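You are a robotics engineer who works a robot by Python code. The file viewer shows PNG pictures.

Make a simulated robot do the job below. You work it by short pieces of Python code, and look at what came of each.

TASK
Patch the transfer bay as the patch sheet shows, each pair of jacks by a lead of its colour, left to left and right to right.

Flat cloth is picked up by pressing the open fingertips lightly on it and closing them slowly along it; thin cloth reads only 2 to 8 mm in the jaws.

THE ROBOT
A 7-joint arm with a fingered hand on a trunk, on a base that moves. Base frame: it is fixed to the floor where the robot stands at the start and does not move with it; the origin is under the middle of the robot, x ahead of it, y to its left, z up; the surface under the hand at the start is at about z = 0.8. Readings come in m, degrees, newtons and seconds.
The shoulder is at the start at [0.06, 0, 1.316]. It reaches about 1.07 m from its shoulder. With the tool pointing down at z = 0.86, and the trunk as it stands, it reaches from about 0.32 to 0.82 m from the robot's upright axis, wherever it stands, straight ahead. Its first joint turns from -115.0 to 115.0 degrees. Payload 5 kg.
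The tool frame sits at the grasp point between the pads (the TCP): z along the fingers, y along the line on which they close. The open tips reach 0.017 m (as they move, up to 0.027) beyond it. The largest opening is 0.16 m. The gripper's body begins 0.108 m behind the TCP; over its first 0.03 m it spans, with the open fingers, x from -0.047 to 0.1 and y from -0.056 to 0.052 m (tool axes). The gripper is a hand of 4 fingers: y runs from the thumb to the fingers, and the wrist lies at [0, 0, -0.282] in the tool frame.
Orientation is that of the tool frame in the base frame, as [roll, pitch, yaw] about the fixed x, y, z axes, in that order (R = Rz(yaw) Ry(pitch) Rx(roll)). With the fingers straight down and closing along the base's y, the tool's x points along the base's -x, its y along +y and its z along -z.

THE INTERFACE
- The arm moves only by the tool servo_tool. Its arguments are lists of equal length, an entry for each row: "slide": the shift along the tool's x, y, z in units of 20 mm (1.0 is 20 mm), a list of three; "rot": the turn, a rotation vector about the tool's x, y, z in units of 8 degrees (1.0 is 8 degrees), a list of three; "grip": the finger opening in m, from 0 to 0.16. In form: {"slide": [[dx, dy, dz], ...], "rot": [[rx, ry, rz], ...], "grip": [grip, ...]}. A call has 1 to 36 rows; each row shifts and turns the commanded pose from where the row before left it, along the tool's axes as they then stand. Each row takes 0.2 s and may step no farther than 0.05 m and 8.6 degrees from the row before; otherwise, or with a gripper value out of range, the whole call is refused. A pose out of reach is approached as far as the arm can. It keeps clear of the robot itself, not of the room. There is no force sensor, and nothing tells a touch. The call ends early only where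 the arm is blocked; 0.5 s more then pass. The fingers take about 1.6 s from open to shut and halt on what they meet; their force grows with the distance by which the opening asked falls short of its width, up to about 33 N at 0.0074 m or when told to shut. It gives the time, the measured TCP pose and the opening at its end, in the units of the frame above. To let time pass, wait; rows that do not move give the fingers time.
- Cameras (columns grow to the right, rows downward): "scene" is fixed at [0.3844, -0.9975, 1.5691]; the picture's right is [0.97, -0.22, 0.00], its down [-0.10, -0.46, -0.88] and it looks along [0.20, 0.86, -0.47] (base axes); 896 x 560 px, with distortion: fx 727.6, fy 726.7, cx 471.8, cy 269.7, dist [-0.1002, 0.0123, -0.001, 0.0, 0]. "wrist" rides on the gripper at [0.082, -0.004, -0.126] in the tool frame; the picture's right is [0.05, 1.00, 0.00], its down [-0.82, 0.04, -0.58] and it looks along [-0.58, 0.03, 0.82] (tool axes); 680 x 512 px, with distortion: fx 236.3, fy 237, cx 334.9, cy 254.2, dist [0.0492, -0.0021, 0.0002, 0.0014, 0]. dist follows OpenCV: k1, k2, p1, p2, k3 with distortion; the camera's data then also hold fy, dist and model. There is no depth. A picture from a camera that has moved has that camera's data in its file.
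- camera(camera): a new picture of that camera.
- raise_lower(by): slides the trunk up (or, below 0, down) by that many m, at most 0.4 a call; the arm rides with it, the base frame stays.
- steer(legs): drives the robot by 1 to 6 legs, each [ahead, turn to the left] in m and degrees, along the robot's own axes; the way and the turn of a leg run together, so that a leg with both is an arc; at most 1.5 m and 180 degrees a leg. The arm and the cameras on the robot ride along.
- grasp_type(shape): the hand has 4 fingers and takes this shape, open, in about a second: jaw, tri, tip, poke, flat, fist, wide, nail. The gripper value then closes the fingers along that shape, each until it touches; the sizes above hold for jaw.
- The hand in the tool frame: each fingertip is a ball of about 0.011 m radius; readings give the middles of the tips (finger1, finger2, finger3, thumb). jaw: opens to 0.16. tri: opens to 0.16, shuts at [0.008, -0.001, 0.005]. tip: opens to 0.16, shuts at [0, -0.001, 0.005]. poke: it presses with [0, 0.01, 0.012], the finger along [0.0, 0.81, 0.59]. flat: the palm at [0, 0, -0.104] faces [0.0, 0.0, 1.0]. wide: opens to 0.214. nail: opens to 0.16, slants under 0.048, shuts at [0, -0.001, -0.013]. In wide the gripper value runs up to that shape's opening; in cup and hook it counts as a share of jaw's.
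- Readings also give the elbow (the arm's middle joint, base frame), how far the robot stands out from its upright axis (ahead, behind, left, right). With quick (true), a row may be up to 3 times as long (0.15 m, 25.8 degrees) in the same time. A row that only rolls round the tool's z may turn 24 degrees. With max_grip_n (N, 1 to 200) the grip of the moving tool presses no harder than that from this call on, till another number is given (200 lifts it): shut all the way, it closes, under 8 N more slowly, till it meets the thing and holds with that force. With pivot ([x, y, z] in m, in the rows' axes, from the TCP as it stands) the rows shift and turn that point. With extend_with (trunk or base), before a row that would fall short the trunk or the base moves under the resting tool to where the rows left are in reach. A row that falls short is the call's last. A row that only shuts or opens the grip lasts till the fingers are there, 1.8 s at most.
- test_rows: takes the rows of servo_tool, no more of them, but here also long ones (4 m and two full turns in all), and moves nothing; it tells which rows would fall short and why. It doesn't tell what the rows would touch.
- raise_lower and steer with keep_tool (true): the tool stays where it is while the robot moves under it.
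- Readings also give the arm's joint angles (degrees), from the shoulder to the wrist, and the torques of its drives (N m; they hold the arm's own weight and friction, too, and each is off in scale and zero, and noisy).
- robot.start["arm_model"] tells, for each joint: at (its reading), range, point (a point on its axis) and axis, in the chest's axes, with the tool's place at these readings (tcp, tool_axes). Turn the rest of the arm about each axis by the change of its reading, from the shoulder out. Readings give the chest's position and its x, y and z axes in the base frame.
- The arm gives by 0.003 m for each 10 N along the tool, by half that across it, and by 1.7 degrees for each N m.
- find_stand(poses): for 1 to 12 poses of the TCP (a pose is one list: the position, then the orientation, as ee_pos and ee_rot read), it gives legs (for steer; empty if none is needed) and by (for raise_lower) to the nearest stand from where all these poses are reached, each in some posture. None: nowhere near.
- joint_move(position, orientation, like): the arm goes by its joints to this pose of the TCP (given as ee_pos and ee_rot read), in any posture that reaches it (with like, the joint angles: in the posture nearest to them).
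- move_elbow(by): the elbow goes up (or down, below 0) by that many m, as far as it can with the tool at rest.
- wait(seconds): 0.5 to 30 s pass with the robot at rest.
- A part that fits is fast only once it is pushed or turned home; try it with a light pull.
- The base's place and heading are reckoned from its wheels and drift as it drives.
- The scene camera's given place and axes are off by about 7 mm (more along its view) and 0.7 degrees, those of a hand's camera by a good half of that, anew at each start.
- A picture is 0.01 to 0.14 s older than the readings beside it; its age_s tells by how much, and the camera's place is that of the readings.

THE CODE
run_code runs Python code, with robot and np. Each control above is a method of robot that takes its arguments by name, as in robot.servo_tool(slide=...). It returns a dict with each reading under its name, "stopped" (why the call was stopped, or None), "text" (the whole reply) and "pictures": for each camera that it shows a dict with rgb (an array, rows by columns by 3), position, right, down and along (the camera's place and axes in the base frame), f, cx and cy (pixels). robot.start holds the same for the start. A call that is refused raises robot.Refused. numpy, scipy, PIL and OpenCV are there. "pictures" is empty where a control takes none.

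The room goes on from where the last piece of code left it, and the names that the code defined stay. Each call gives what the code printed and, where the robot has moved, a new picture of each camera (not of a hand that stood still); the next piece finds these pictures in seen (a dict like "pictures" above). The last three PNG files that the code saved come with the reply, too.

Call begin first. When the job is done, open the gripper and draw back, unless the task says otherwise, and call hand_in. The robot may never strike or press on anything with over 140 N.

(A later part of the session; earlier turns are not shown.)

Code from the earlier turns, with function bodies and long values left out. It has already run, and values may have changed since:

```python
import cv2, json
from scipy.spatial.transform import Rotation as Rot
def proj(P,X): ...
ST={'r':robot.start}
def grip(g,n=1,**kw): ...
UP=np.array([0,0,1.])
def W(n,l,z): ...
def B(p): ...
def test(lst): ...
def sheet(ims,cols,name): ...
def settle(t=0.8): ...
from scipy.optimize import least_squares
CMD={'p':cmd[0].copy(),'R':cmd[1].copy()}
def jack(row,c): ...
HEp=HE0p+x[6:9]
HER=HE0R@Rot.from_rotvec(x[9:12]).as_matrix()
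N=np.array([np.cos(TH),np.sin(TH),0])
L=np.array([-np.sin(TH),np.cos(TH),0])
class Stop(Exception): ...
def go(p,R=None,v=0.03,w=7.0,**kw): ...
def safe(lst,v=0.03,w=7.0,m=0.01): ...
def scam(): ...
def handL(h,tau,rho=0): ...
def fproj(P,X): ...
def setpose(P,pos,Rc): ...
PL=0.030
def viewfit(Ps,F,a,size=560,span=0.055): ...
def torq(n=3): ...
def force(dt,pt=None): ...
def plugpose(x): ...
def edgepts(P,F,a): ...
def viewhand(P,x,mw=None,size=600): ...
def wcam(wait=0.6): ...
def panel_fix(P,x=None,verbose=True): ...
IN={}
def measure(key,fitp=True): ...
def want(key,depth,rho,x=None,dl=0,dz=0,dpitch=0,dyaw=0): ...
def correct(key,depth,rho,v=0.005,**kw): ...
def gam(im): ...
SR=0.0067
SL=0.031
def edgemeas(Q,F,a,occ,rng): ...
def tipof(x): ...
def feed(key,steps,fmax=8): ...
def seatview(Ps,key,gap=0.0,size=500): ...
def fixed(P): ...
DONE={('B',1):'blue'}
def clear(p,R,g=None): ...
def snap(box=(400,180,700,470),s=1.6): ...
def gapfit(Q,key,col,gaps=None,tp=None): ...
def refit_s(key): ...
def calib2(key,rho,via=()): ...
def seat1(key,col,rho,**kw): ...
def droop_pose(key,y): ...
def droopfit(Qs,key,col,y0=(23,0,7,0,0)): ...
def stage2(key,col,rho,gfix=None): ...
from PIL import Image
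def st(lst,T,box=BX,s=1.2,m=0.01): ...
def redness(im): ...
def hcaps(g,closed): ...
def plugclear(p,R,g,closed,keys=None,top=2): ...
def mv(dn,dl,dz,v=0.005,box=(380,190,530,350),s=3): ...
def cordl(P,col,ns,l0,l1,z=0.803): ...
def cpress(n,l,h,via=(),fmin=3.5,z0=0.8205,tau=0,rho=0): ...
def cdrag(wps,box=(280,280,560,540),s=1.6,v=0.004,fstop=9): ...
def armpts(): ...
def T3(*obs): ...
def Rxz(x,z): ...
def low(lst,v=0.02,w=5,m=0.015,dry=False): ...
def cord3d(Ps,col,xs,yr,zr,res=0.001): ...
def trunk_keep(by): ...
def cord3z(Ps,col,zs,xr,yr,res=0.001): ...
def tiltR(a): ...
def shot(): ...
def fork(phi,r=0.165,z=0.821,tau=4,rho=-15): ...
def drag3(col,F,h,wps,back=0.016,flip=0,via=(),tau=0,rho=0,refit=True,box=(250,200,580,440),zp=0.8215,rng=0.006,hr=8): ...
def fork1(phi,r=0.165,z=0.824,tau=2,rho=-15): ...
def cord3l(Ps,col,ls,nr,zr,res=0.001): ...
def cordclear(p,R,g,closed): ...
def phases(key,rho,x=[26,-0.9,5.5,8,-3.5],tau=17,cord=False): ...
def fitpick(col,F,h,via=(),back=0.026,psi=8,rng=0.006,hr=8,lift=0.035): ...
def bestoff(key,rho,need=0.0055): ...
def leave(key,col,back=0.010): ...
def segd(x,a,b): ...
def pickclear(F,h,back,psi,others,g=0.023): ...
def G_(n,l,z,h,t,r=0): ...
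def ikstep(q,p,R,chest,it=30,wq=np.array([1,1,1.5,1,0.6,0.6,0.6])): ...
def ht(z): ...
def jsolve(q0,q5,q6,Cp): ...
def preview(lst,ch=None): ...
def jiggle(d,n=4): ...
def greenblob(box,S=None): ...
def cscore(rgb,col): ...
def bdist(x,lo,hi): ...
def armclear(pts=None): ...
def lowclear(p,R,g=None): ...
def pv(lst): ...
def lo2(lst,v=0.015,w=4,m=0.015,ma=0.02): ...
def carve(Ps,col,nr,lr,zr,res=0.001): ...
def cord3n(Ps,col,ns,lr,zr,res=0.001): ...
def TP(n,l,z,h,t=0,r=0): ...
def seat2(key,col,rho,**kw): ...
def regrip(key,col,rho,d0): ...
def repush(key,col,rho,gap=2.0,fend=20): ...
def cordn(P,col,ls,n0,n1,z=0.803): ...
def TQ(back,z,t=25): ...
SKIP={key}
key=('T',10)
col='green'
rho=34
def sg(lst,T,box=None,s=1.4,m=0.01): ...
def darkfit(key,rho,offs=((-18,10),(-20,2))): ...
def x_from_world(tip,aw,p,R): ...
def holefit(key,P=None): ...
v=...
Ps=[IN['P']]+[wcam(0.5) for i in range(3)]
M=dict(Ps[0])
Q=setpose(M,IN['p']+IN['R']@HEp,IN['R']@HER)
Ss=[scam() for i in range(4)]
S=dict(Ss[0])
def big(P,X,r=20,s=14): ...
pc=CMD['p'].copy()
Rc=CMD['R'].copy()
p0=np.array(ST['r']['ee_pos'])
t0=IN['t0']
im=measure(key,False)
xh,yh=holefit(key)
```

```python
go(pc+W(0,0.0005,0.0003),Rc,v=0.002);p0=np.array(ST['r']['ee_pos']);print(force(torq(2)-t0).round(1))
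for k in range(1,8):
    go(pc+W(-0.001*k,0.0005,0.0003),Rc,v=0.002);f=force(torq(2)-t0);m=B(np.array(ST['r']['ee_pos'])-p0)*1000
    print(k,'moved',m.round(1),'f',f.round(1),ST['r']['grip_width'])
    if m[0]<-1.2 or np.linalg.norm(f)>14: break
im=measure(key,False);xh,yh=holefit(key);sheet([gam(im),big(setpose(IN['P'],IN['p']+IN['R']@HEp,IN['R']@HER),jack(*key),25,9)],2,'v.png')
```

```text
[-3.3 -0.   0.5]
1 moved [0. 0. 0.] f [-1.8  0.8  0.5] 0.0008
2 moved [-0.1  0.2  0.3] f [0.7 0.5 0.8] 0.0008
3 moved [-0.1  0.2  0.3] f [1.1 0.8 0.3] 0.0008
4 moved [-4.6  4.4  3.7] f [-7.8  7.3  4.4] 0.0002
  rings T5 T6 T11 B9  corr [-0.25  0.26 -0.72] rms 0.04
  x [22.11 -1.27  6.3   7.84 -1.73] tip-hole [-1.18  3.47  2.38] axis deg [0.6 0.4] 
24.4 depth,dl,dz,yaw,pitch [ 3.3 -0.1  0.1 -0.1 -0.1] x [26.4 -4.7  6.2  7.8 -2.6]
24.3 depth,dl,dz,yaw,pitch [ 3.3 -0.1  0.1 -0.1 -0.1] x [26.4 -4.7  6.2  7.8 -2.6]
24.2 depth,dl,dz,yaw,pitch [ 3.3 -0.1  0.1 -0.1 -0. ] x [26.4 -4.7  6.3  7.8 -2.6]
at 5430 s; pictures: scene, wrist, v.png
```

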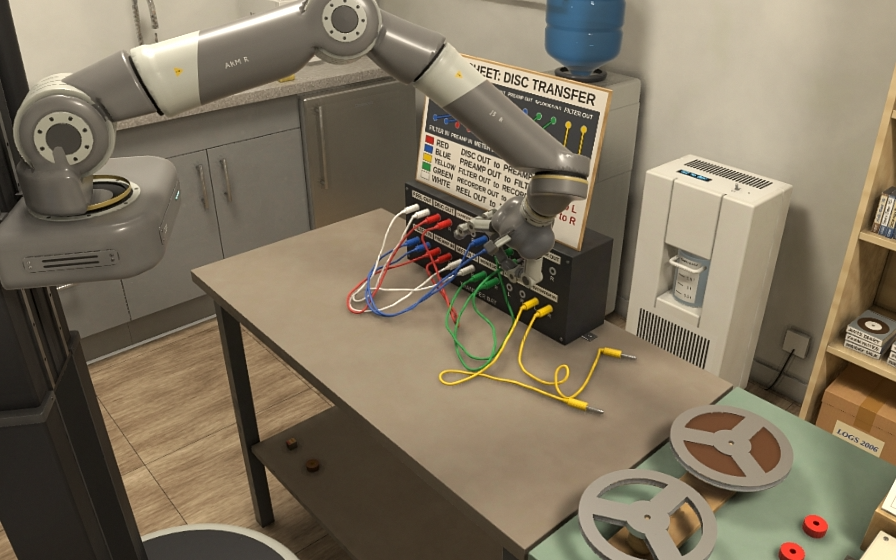

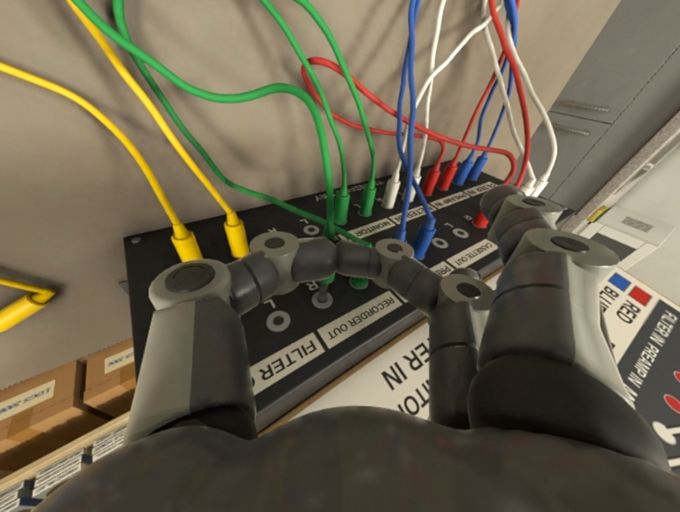

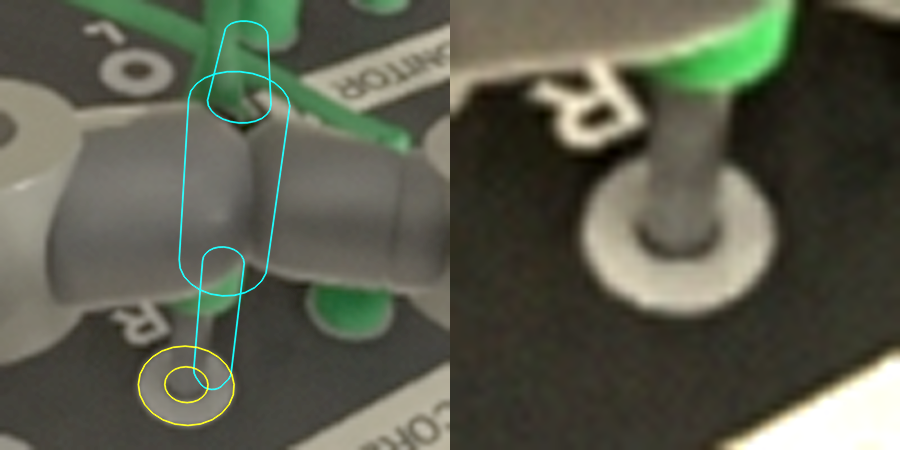

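```python
pm=np.array(ST['r']['ee_pos']);print(B(pm-CMD['p'])*1000)
go(CMD['p']+W(-0.0005,0.003,0.003),Rc,v=0.002);print(force(torq(2)-t0).round(1))
grip(0.018,max_grip_n=200);Pa=wcam(0.7);print(force(torq(2)-t0).round(1));Qa=fixed(Pa);S=scam()
print(gapfit(Qa,key,col));sheet(seatview([Qa,S],key,gap=0.024,size=450),2,'v.png')
```

```text
[ 2.2179 -1.7657  1.5627]
[-6.8  5.4  4.8]
[-6.8  9.8  2.4]
  rings T5 T6 T11  corr [-0.69  0.1  -1.12] rms 0.04
23.5
at 5435 s; pictures: scene, wrist, v.png
```

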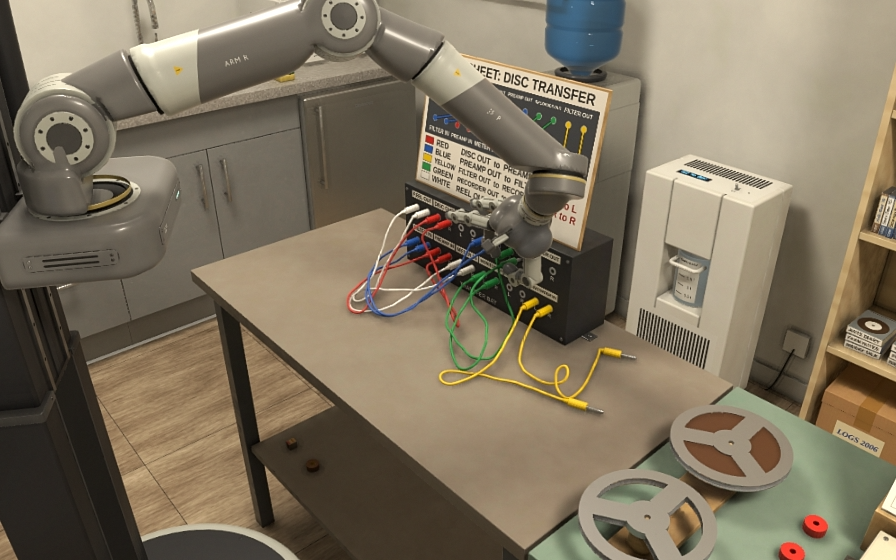

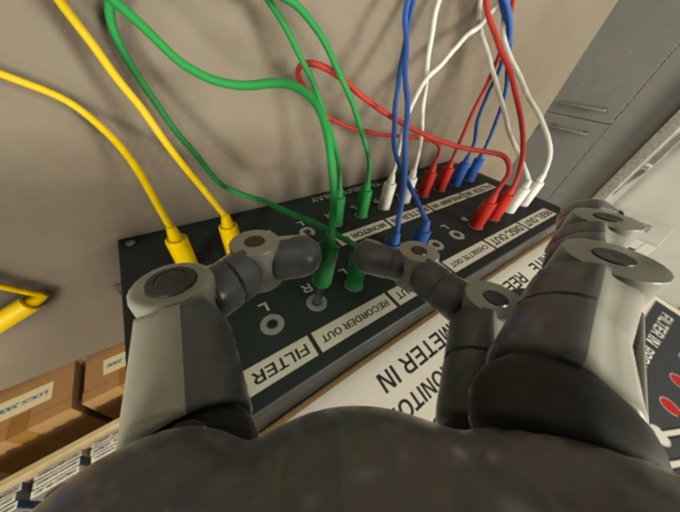

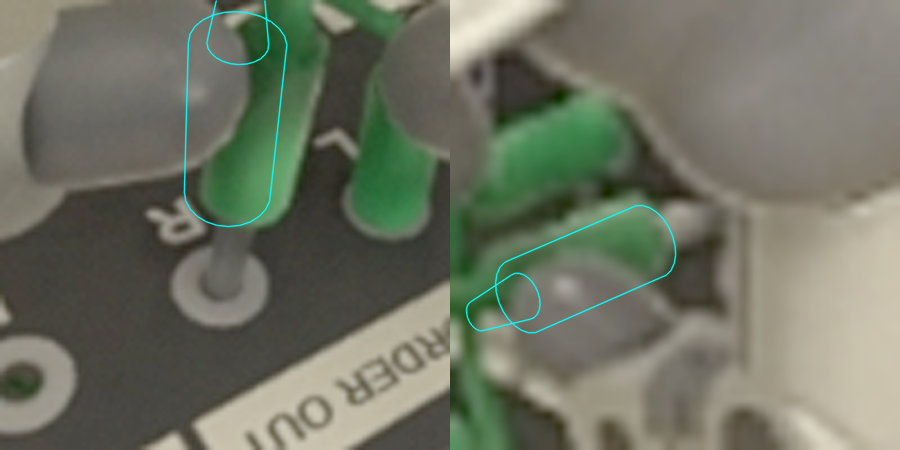

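```python
xr=np.array([26.0,-0.8,5.8,9,-3.5])
P=wcam(0.5);p,R,ks=panel_fix(P);off=p-CMD['p'];print('off',B(off)*1000)
pp,RR=want(key,0.0045,rho,x=xr,dpitch=2.0);pp=pp+RR[:,2]*0.001
print('move',B(pp-p)*1000,'tool',RR.T@(pp-p)*1000)
grip(0.014);go(pp-off,RR,v=0.002,w=1);P=wcam(0.5);p,R,ks=panel_fix(P);print('err',RR.T@(p-pp)*1000)
Q=fixed(P);S=scam();g=gapfit(Q,key,col);print('gap',g)
sheet(seatview([Q,S],key,gap=g*0.001,size=450),2,'v.png')
```

```text
rings T5 T6 T11  corr [-0.71  0.08 -1.07] rms 0.04
off [ 0.0791 -0.9874 -1.9306]
move [ 4.0177 -6.7236 -6.2324] tool [-2.9552 -9.3486  2.0152]
  rings T5 T6 T11 B9  corr [ 0.74  1.18 -0.56] rms 0.06
err [ 0.0611 -0.2967 -0.8913]
  rings T5 T6 T11 B9  corr [ 0.74  1.18 -0.56] rms 0.06
gap 23.5
at 5440 s; pictures: scene, wrist, v.png
```

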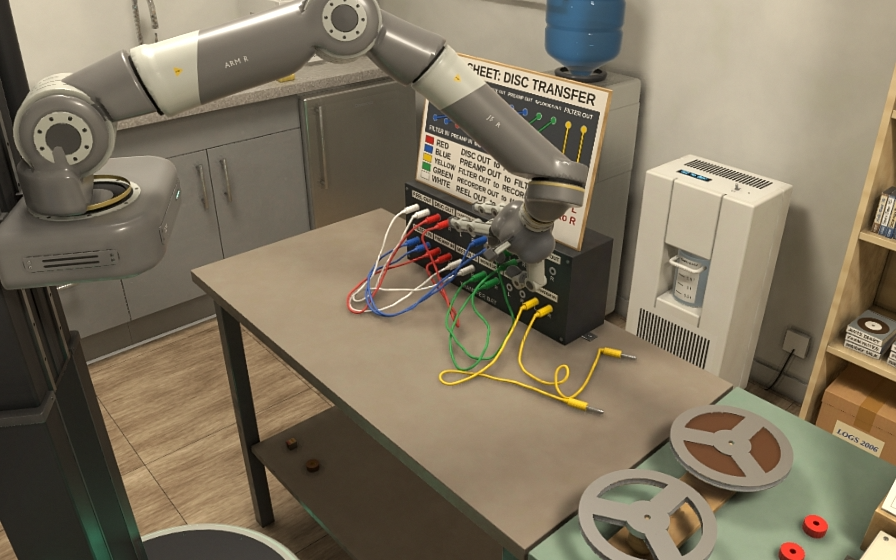

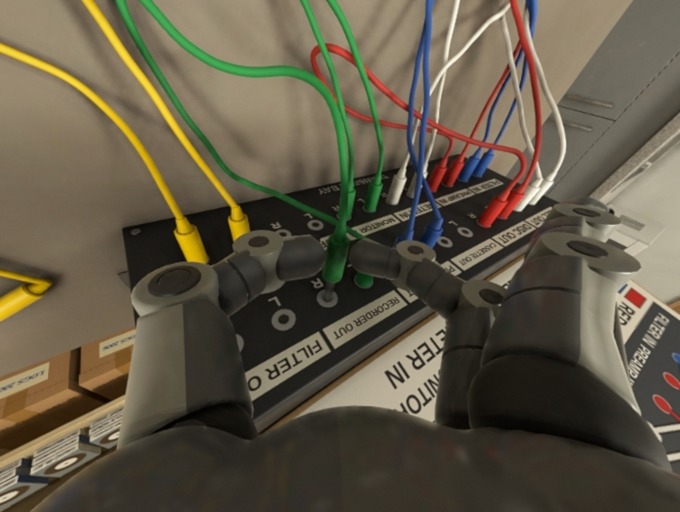

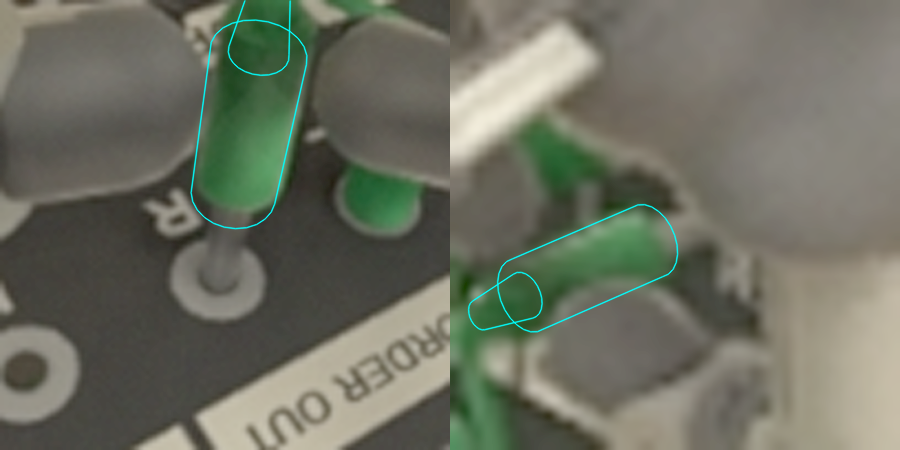

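```python
go(CMD['p']+RR[:,2]*0.001-N*0.0008,v=0.002);IN['t0']=t0=torq(4)
grip(0.0,max_grip_n=5);settle(0.5);print(ST['r']['grip_width'],force(torq(3)-t0).round(1))
grip(0.0,max_grip_n=9);settle(0.5);print(ST['r']['grip_width'],force(torq(3)-t0).round(1))
IN['x']=xr.copy();IN['x'][0]=24.5;measure(key,False);xh,yh=holefit(key);x,d=refit_s(key)
sheet([gam(viewhand(IN['P'],xh,None,450)),gam(viewhand(IN['P'],x,None,450)),big(setpose(IN['P'],IN['p']+IN['R']@HEp,IN['R']@HER),jack(*key),25,9)],3,'v.png')
```

```text
0.0056 [-0.5 -1.5  0.8]
0.0046 [-0.6 -1.8  0.6]
  rings T5 T6 T11 B9  corr [ 0.66  1.46 -0.46] rms 0.05
  x [24.5 -0.8  5.8  9.  -3.5] tip-hole [ 2.13 -0.13 -1.69] axis deg [-0.4  1.6] 
29.9 depth,dl,dz,yaw,pitch [ 3.1 -0.1  0.3 -0.5  3.9] x [25.4 -0.8  6.1  7.  -2.3]
29.5 depth,dl,dz,yaw,pitch [ 3.1 -0.2  0.3 -0.5  3.9] x [25.3 -0.9  6.   7.1 -2.3]
29.4 depth,dl,dz,yaw,pitch [ 3.  -0.2  0.3 -0.5  3.9] x [25.3 -0.8  6.   7.  -2.4]
refit [24.2 -0.9  4.9  7.5 -2.3] 21.2 depth 1.9
at 5448 s; pictures: scene, wrist, v.png
```

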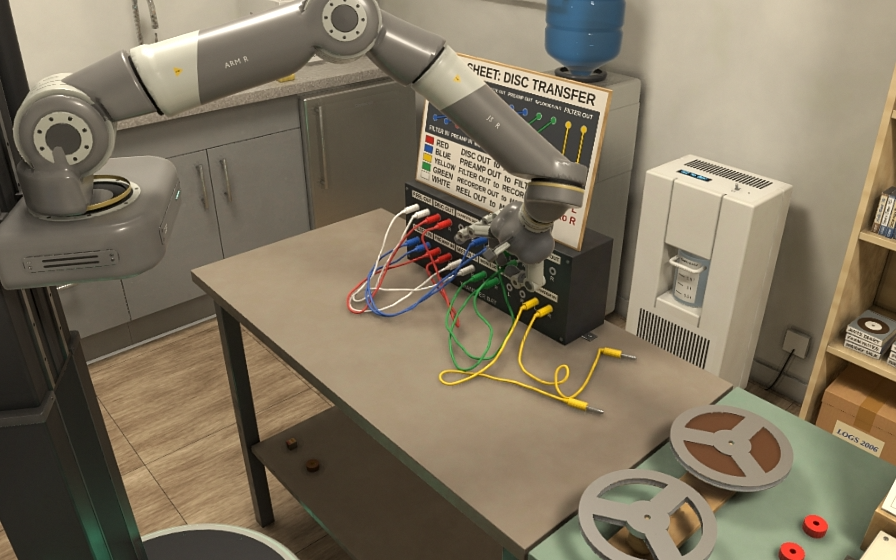

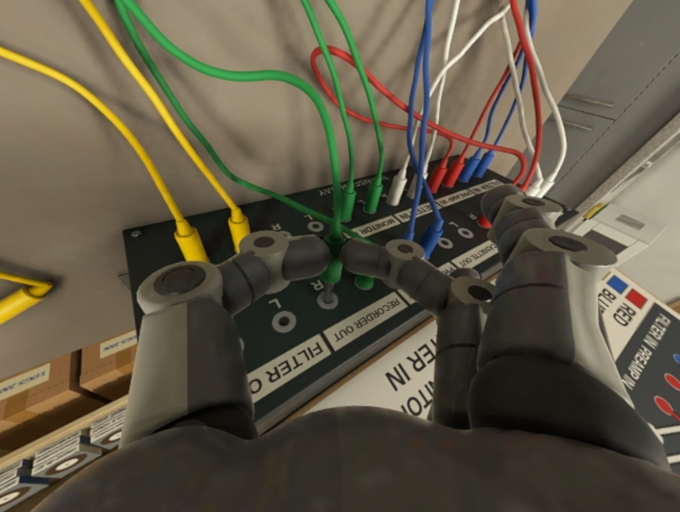

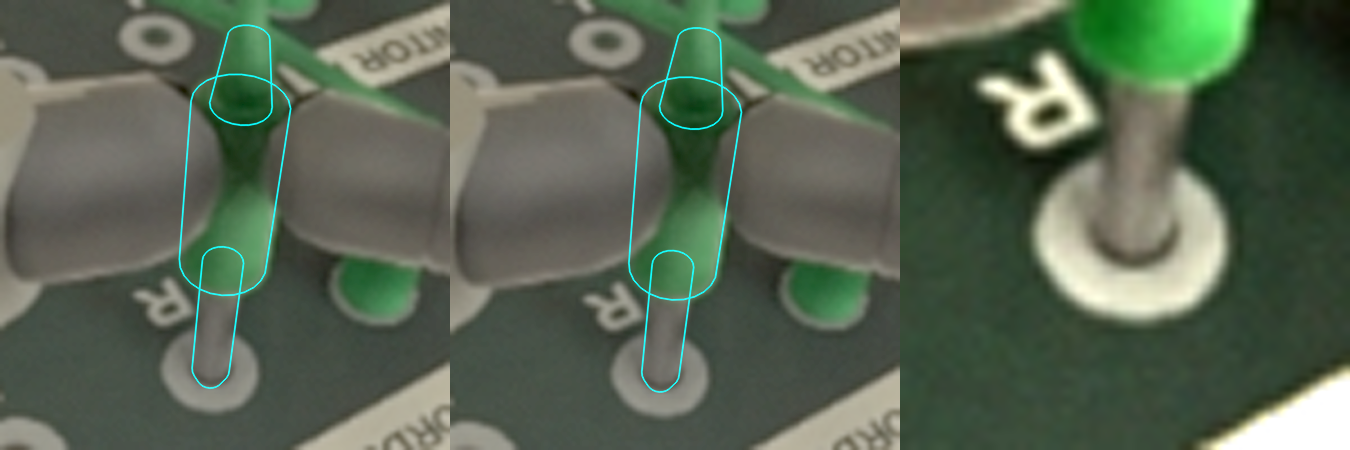

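```python
IN['x']=xh.copy();measure(key,False)
correct(key,0.0035,rho,v=0.0015,dpitch=0.5);v=[measure(key,False)];xh,yh=holefit(key);print(force(torq(3)-t0).round(1))
IN['x']=xh.copy()
for i in range(4):
    v+=feed(key,[1.5],fmax=6)
    if force(torq(2)-IN['t0'])[0]<-3 or ST['r']['grip_width']<0.003: break
xh,yh=holefit(key)
sheet([gam(i) for i in v][-4:],4,'v.png')
```

```text
rings T5 T6 T11 B9  corr [ 0.65  1.46 -0.45] rms 0.05
  x [25.39 -0.85  6.09  7.01 -2.3 ] tip-hole [ 3.14 -0.12  0.33] axis deg [-0.5  3.9] 
  rings T5 T6 T11  corr [-0.76  0.86 -0.84] rms 0.05
  x [25.39 -0.85  6.09  7.01 -2.3 ] tip-hole [ 3.48  0.31 -0.78] axis deg [0.1 0.9] 
30.3 depth,dl,dz,yaw,pitch [ 3.3 -0.1  0.3 -0.4  2. ] x [25.1 -0.8  6.1  5.8 -2.1]
30.3 depth,dl,dz,yaw,pitch [ 3.3 -0.1  0.3 -0.4  2. ] x [25.1 -0.8  6.1  5.8 -2.1]
26.8 depth,dl,dz,yaw,pitch [ 3.9 -0.1 -0.2 -1.   1.4] x [25.8 -0.3  6.4  6.  -2.9]
[-0.7 -1.6 -1.1]
  rings T5 T6 T11  corr [-0.86  0.17 -0.6 ] rms 0.04
  x [25.14 -0.82  6.12  5.79 -2.09] tip-hole [ 3.87 -0.35 -0.26] axis deg [-0.4  2. ] 
force [-4.1 -1.9 -0.4] 0.0036 clear [(13.3, 's3/bay'), (31.4, 's3/sheet')]
31.4 depth,dl,dz,yaw,pitch [ 3.2 -0.2  0.2 -0.3  2.5] x [24.4 -0.8  6.1  5.5 -1.7]
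31.3 depth,dl,dz,yaw,pitch [ 3.2 -0.2  0.2 -0.3  2.5] x [24.4 -0.8  6.1  5.5 -1.7]
26.7 depth,dl,dz,yaw,pitch [3.5 0.1 0.1 0.2 2.6] x [24.8 -1.1  6.2  5.7 -1.2]
at 5455 s; pictures: scene, wrist, v.png
```

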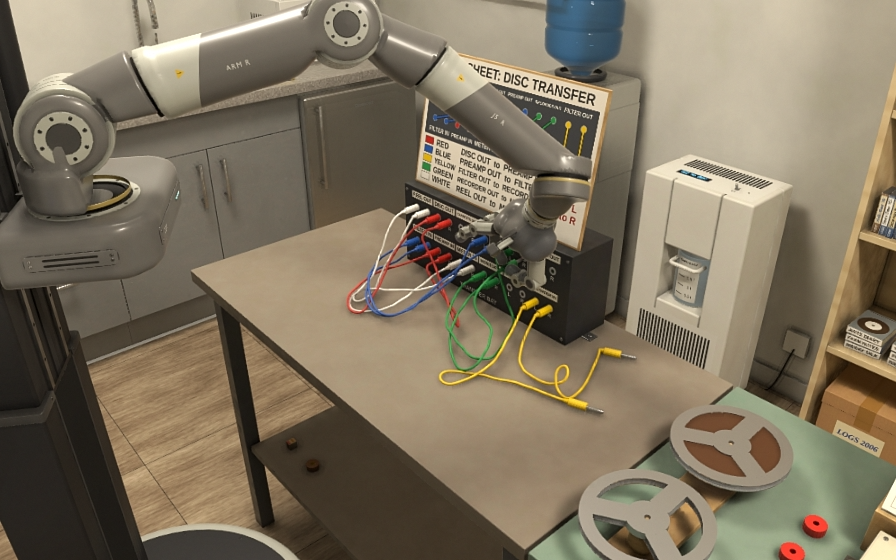

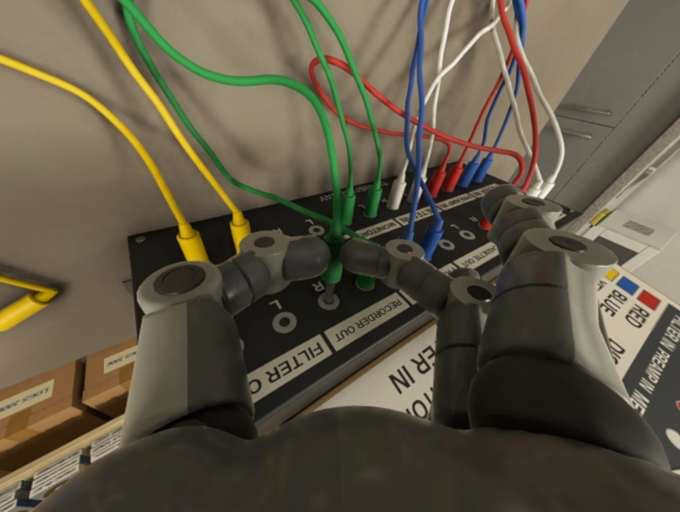

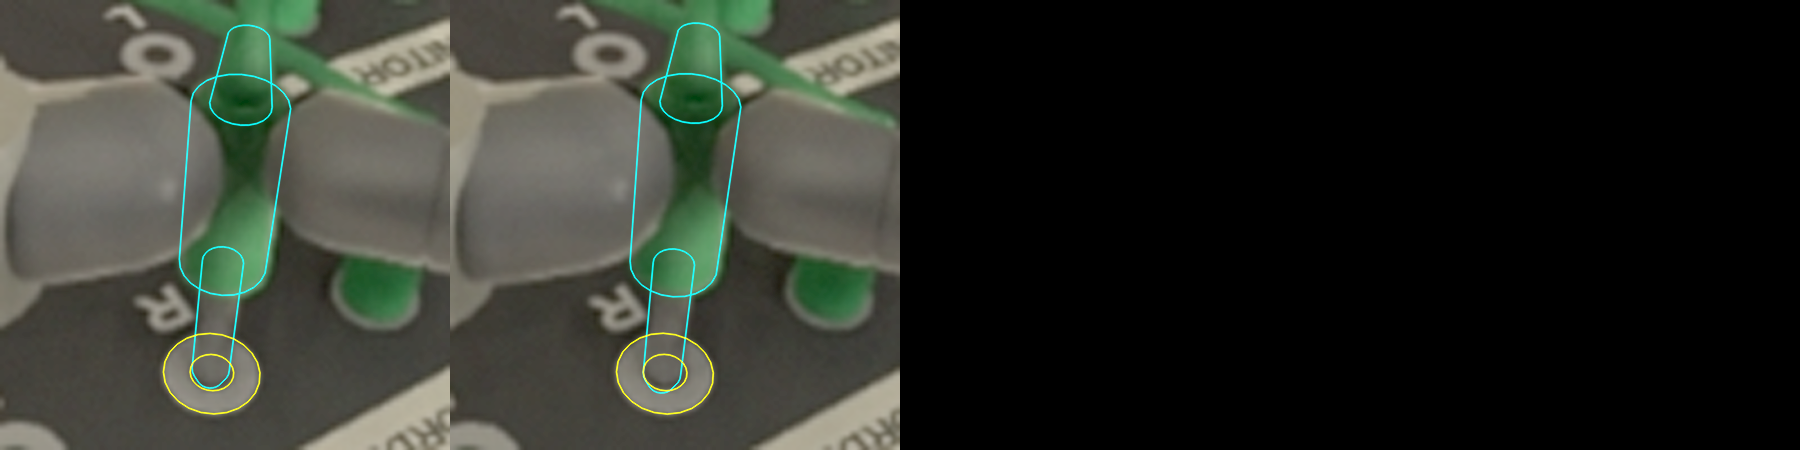

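```python
for s_ in (2,2,3,5):
    go(CMD['p']-N*s_*0.001,v=0.0015);print(force(torq(2)-t0).round(1),ST['r']['grip_width'])
IN['x']=xh.copy();im=measure(key,False);sheet([gam(im)],1,'a.png')
x,v=darkfit(key,rho);sheet(v,4,'v.png')
```

```text
[ 0.7 -2.1 -0.4] 0.0039
[-0.1 -1.   1. ] 0.0
[ 0.  -0.5  1. ] 0.0
[-0.3 -0.5  0.8] 0.0
  rings T5 T6 T11  corr [-0.86  1.42 -1.03] rms 0.02
  x [24.42 -0.81  6.09  5.46 -1.69] tip-hole [-6.43  1.07  1.69] axis deg [-0.2  2.6] 
Traceback (most recent call last):
  File "code434", line 4, in <module>
    x,v=darkfit(key,rho);sheet(v,4,'v.png')
        ~~~~~~~^^^^^^^^^
  File "code419", line 5, in darkfit
    if ST['r']['grip_width']<0.002: raise Stop('plug lost')
                                    ^^^^^^^^^^^^^^^^^^^^^^^
Stop: plug lost
at 5468 s; pictures: scene, wrist, a.png
```

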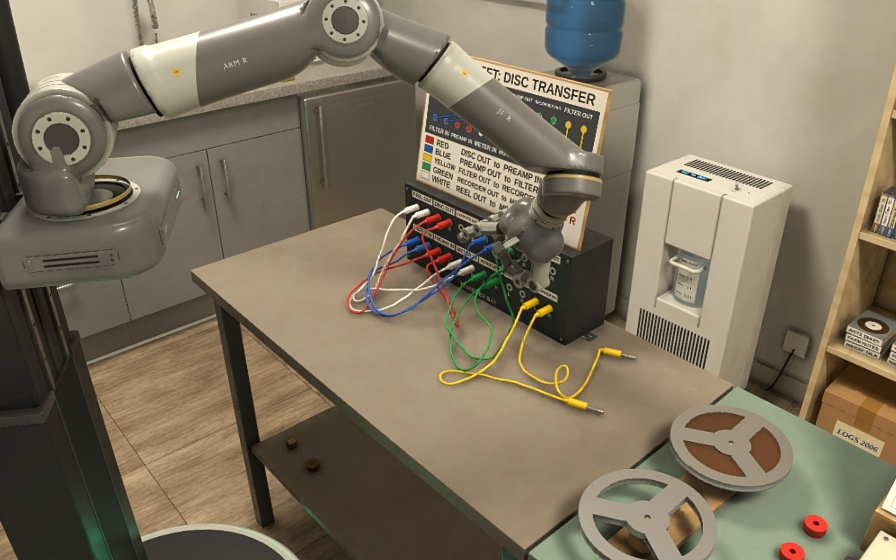

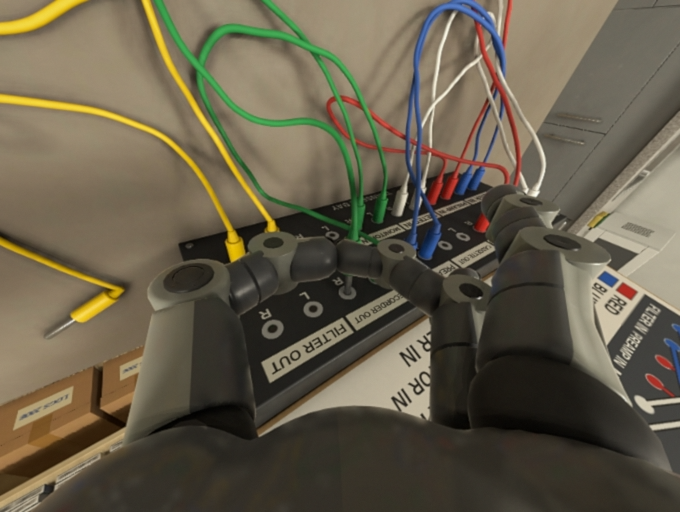

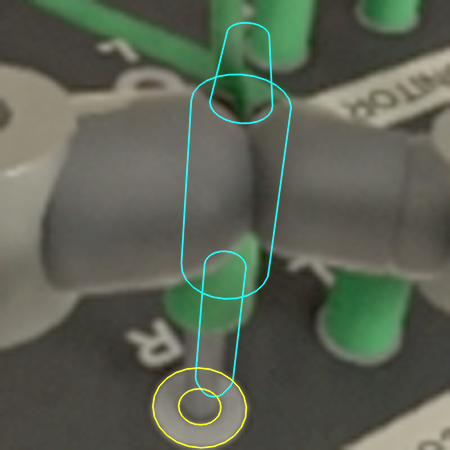

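```python
Rk=CMD['R'];go(CMD['p']-Rk[:,2]*0.02,v=0.005);grip(0.019,max_grip_n=200);go(CMD['p']-Rk[:,2]*0.02-N*0.005,v=0.008);P=wcam(0.6);Qa=fixed(P)
go(CMD['p']-N*0.01+UP*0.03-L*0.01,v=0.01)
safe([G_(0.675,jack(*key)@L+0.0,1.035,0,14,0)],m=0.008,v=0.015);Qb=fixed(wcam(0.6));S=scam()
print(gapfit(Qa,key,col),gapfit(Qb,key,col),gapfit(S,key,col))
sheet(seatview([Qa,Qb,S],key,gap=0.024,size=600),3,'v.png');Image.fromarray(snap((430,220,610,400),5)).save('b.png')
```

```text
rings T5 T6 T11 T12 B9  corr [ 0.23  1.72 -0.41] rms 0.04
  rings T5 T6  corr [-0.53  0.12 -1.15] rms 0.04
23.5 23.5 23.5
at 5475 s; pictures: scene, wrist, v.png, b.png
```

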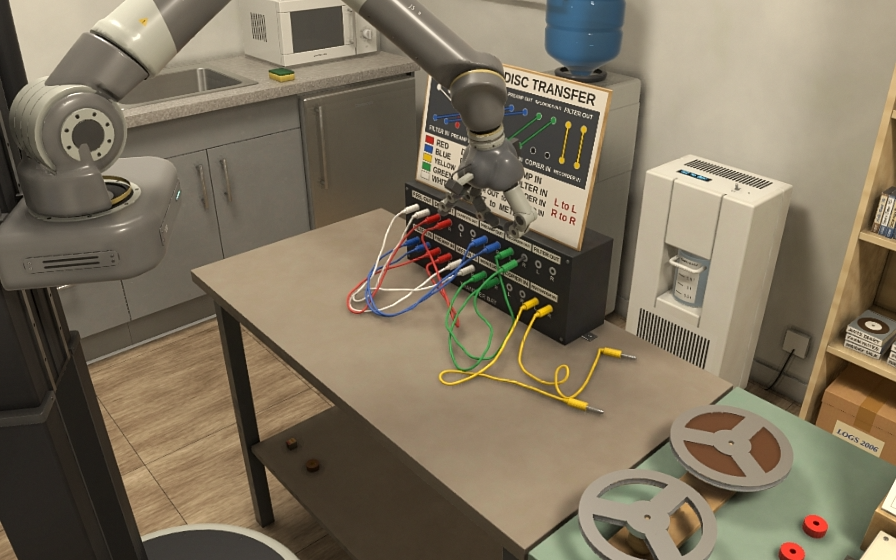

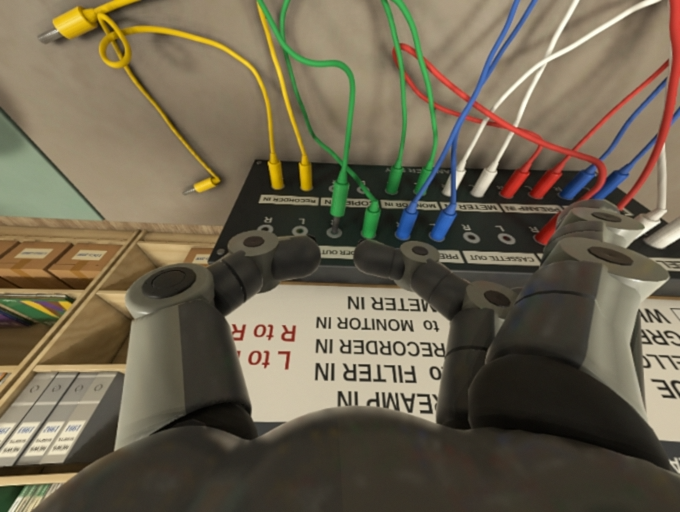

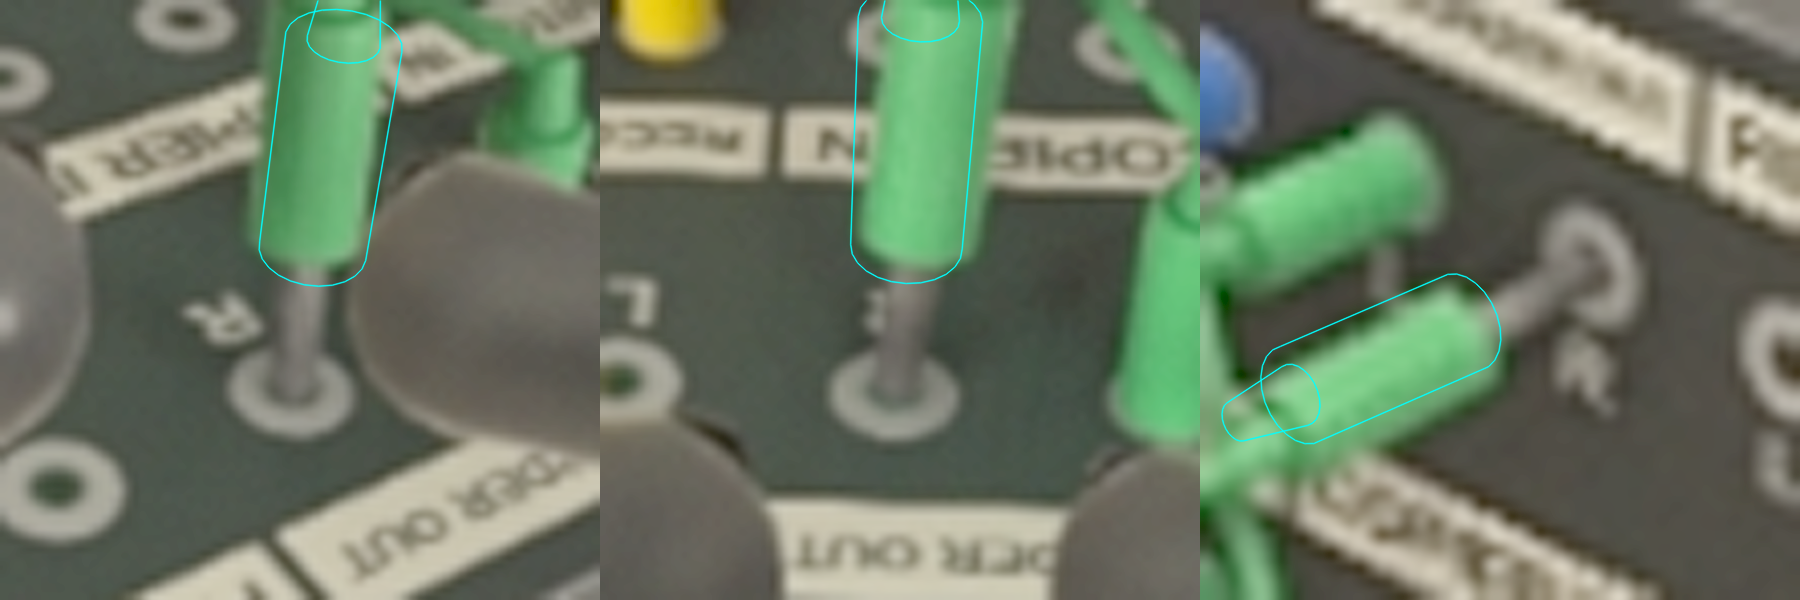

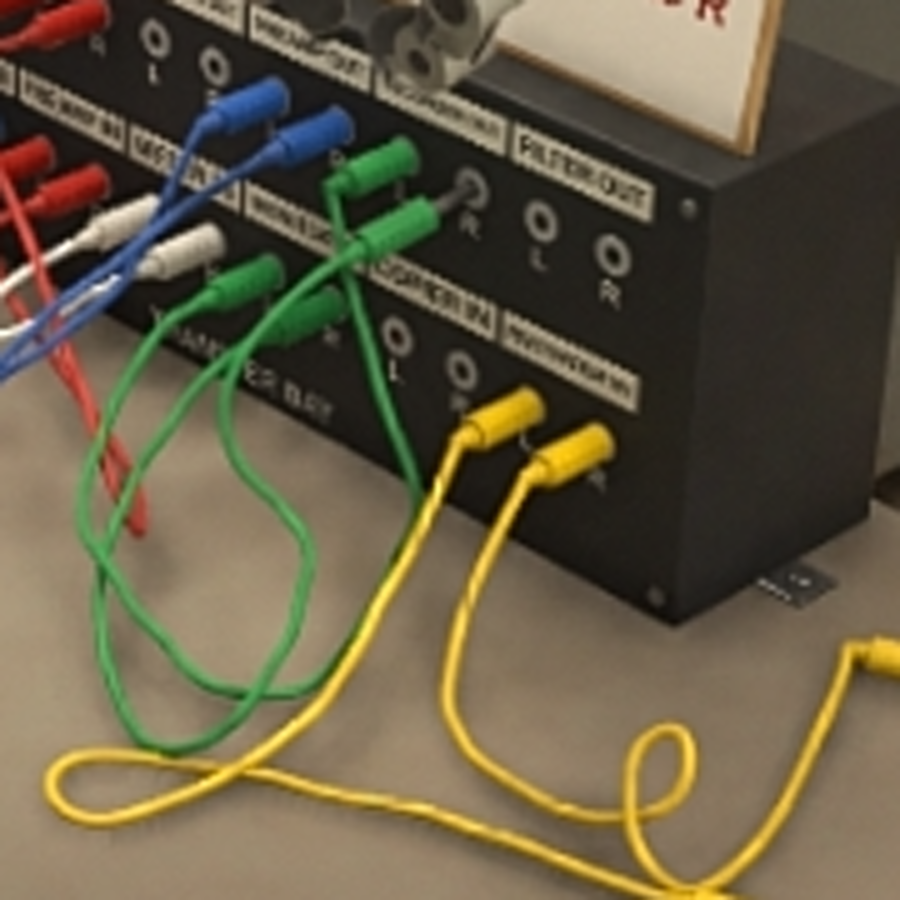

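```python
lj=float(B(jack(*key))[1])
Qs=[Qa,Qb]
for q_ in (G_(0.675,lj-0.05,1.02,20,14,30),G_(0.67,lj-0.085,0.99,35,10,45),G_(0.675,lj+0.03,1.04,-15,10,-15)):
    try:
        safe([q_],m=0.01,v=0.015);Qs.append(fixed(wcam(0.6)))
    except Stop as e: print('skip',str(e)[:150])
def wfit(Qs,key,y0,tags=(0,1,2,3,4)):
    def pose(y):
        a=N+L*np.radians(y[3])+UP*np.radians(y[4]);a/=np.linalg.norm(a);return jack(*key)+W(*y[:3])*0.001-a*PL,a
    y=np.array(y0,float)
    for rng in (3,2,1.5,1.2,1.2):
        F,a=pose(y);M=[edgemeas(Q,F,a,[],rng) for Q in Qs]
        def rs(y):
            F,a=pose(y);return np.concatenate([((fproj(Q,edgepts(Q,F,a)[0][:,0])-m)*n).sum(1) for Q,(m,n,w,tag) in zip(Qs,M)])
        w=np.concatenate([m[2]*np.isin(m[3],tags) for m in M]);ww=w/np.sqrt(1+(rs(y)/(rng*0.4))**2)
        y=least_squares(lambda y:rs(y)*ww/0.5,y,loss='soft_l1').x
    print('tip depth,dl,dz,yaw,pitch',y.round(2),'rms',np.sqrt(np.average(rs(y)**2,weights=ww**2)).round(2));return y,pose(y)
y,(F_,a_)=wfit(Qs,key,[3,0,0.3,-2,6])
sheet(viewfit(Qs,F_,a_,360),5,'v.png')
```

```text
rings T5 B9 B10  corr [-0.68  1.21 -0.17] rms 0.03
skip (0.0189, 'box/sheet')would fall short: row 1 (row 1: the arm is stretched; short by 0.019 m and 11.0 degrees; no clear posture reaches the last pose f
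skip (0.0061, 's3/bay')every row is in reach
fingertips at the last pose, as now bent (base frame): [[0.623, 0.275, 1.004], [0.678, 0.185, 1.033], [0.68, 0
tip depth,dl,dz,yaw,pitch [ 6.54 -0.96  1.39 -4.73  9.38] rms 0.28
at 5477 s; pictures: scene, wrist, v.png
```

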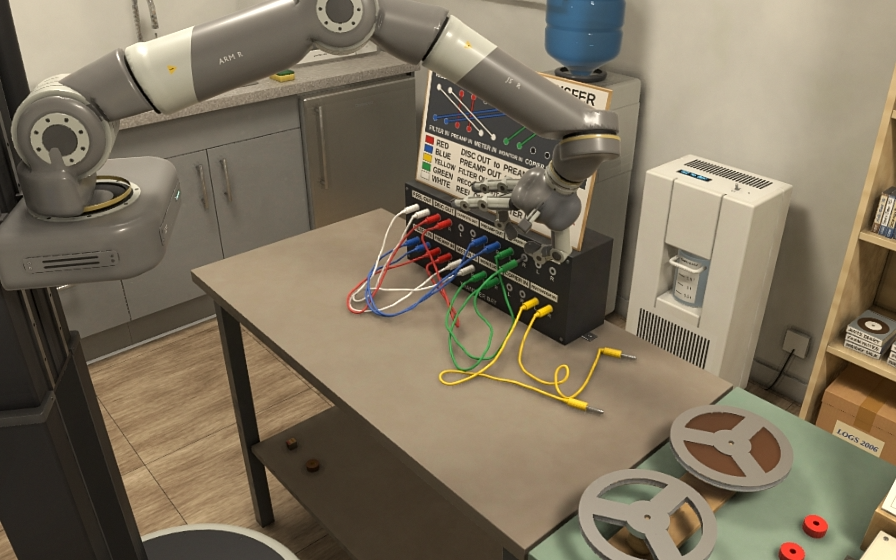

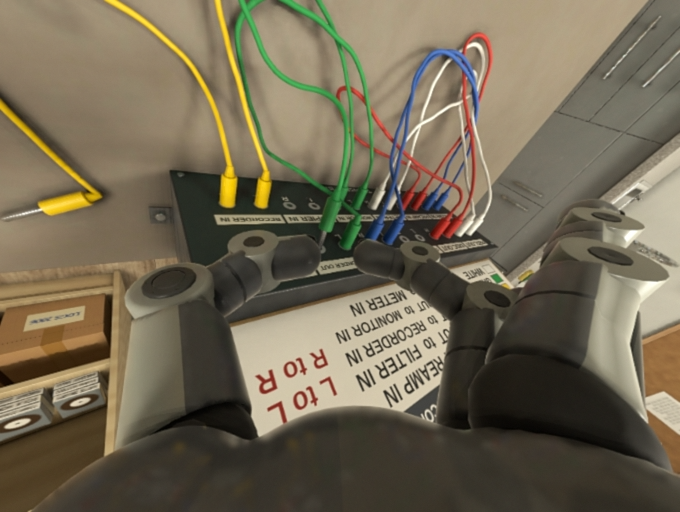

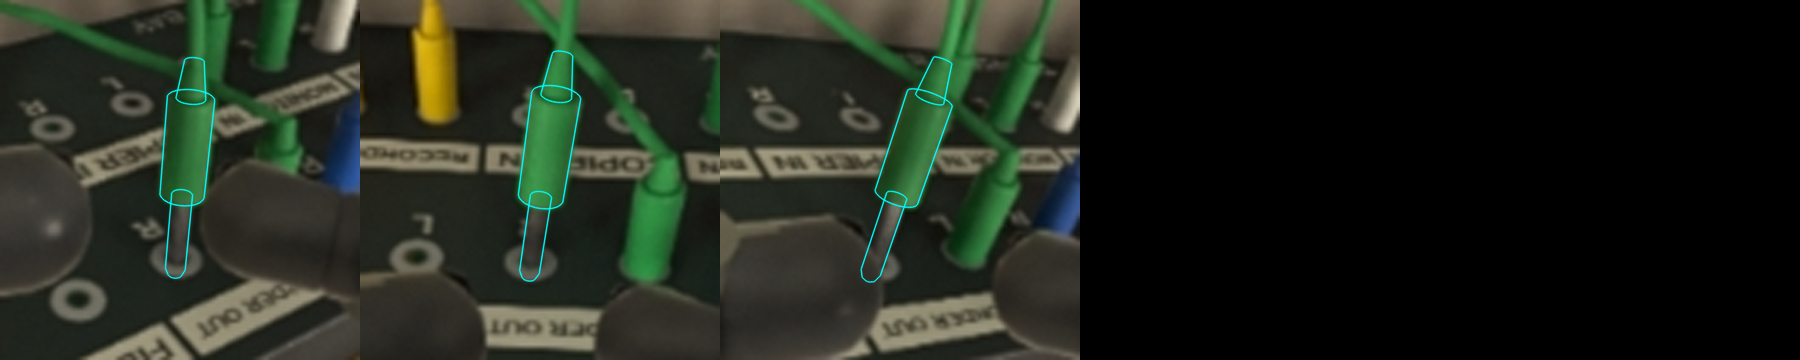

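```python
def handfor(F,a,rho,x):
    Fh,ah=plugpose(x);R=handL(0,x[3],rho);aw=R@ah;ax=np.cross(aw,a);R=Rot.from_rotvec(ax/np.linalg.norm(ax)*np.arcsin(np.linalg.norm(ax))).as_matrix()@R
    return F-R@Fh,R
def nbclear(p,R,g,closed=False):
    o=[]
    for k in DONE:
        J=jack(*k)
        for nm,c,r in hcaps(g,closed): o.append((round(1000*float(min(segd(p+R@c,J,J-N*SL)-SR,segd(p+R@c,J,J-N*0.044)-0.003)-r),1),nm,k))
    return min(o)
xr=np.array([26.0,-0.8,5.8,9,-3.5])
for r_ in (34,38,42):
    pp,RR=handfor(F_,a_,r_,xr);print(r_,nbclear(pp,RR,0.016),[(round(c*1000,1),n) for c,n in clear(pp,RR,0.016)[:2]],test([(pp,RR)])[:30])
    p2,R2=want(key,0.011,r_,x=xr);print('   ',nbclear(p2,R2,0.004,True),[(round(c*1000,1),n) for c,n in clear(p2,R2,0.0)[:2]],test([(p2,R2)])[:30])
```

```text
34 (5.1, 'fi', ('T', 9)) [(29.0, 's3/bay'), (33.5, 'thk/bay')] every row is in reach
fingerti
    (12.9, 'fi', ('T', 9)) [(26.2, 's3/bay'), (28.8, 'thk2/bay')] every row is in reach
fingerti
38 (6.9, 'fi', ('T', 9)) [(32.9, 'thk/bay'), (34.4, 's3/bay')] every row is in reach
fingerti
    (14.8, 'fi', ('T', 9)) [(28.8, 'thk2/bay'), (29.5, 'thk/bay')] every row is in reach
fingerti
42 (8.8, 'fi', ('T', 9)) [(32.3, 'thk/bay'), (35.9, 'th/bay')] every row is in reach
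fingerti
    (16.3, 'fi', ('T', 9)) [(28.8, 'thk2/bay'), (29.4, 'body2/bay')] every row is in reach
fingerti
at 5477 s; pictures: scene, wrist
```

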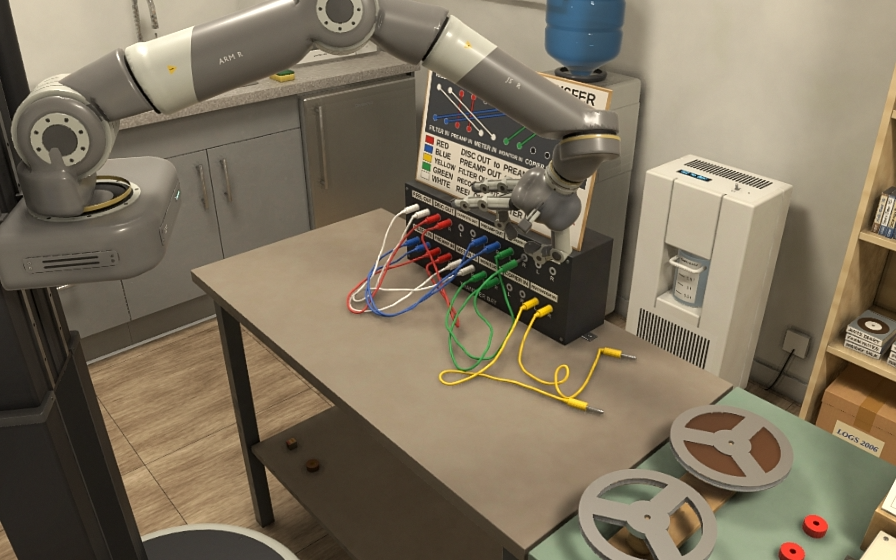

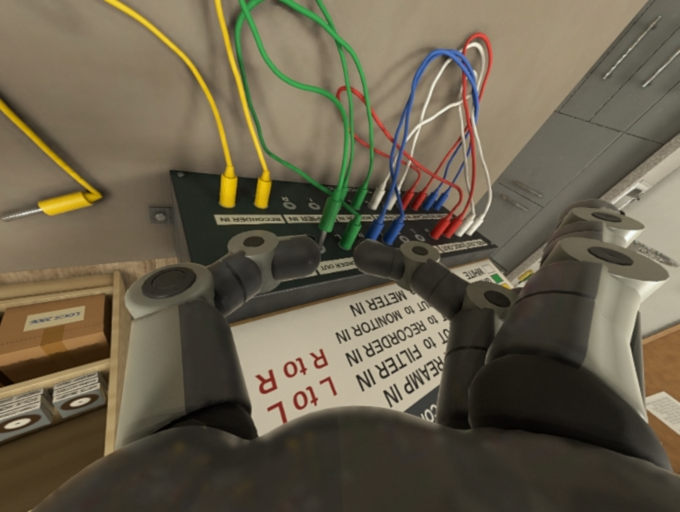

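```python
rho=36;SKIP.clear();SKIP.add(key);grip(0.019,max_grip_n=200)
pp,RR=handfor(F_,a_,rho,xr)
safe([(pp-RR[:,2]*0.045-N*0.01,RR),(pp-RR[:,2]*0.022,RR)],v=0.012,m=0.004);P=wcam(0.6);p,R,ks=panel_fix(P);off=p-CMD['p'];Qc=setpose(P,p+R@HEp,R@HER)
y,(F_,a_)=wfit(Qs+[Qc],key,y);pp,RR=handfor(F_,a_,rho,xr)
dR=R@CMD['R'].T;print('rot err',np.degrees(Rot.from_matrix(dR).as_rotvec()).round(2))
go(pp-off-RR[:,2]*0.008,RR,v=0.004);P=wcam(0.6);p,R,ks=panel_fix(P);off=p-CMD['p'];print('err',(RR.T@(p-pp)*1000).round(1))
go(pp-off,RR,v=0.003);P=wcam(0.6);p,R,ks=panel_fix(P);print('err',(RR.T@(p-pp)*1000).round(1));Qd=setpose(P,p+R@HEp,R@HER)
print('x now',x_from_world(F_+a_*PL,a_,p,R).round(1));S=scam()
sheet(viewfit([Qc,Qd,S],F_,a_,450),3,'v.png')
```

```text
rings T5 T6 T11 T12 B9 B10  corr [ 0.82  0.83 -0.39] rms 0.08
tip depth,dl,dz,yaw,pitch [ 6.47 -0.9   1.28 -4.66  9.1 ] rms 0.3
rot err [ 0.07  0.05 -0.01]
  rings T5 T6 T11 B10  corr [-0.62  0.92 -0.39] rms 0.04
err [ 0.7  0.4 -8.5]
  rings T5 T6 T11 B10  corr [ 0.5   0.57 -0.5 ] rms 0.09
err [-0.4 -0.8  0.1]
x now [25.6 -0.1  5.8  8.9 -3.5]
at 5483 s; pictures: scene, wrist, v.png
```

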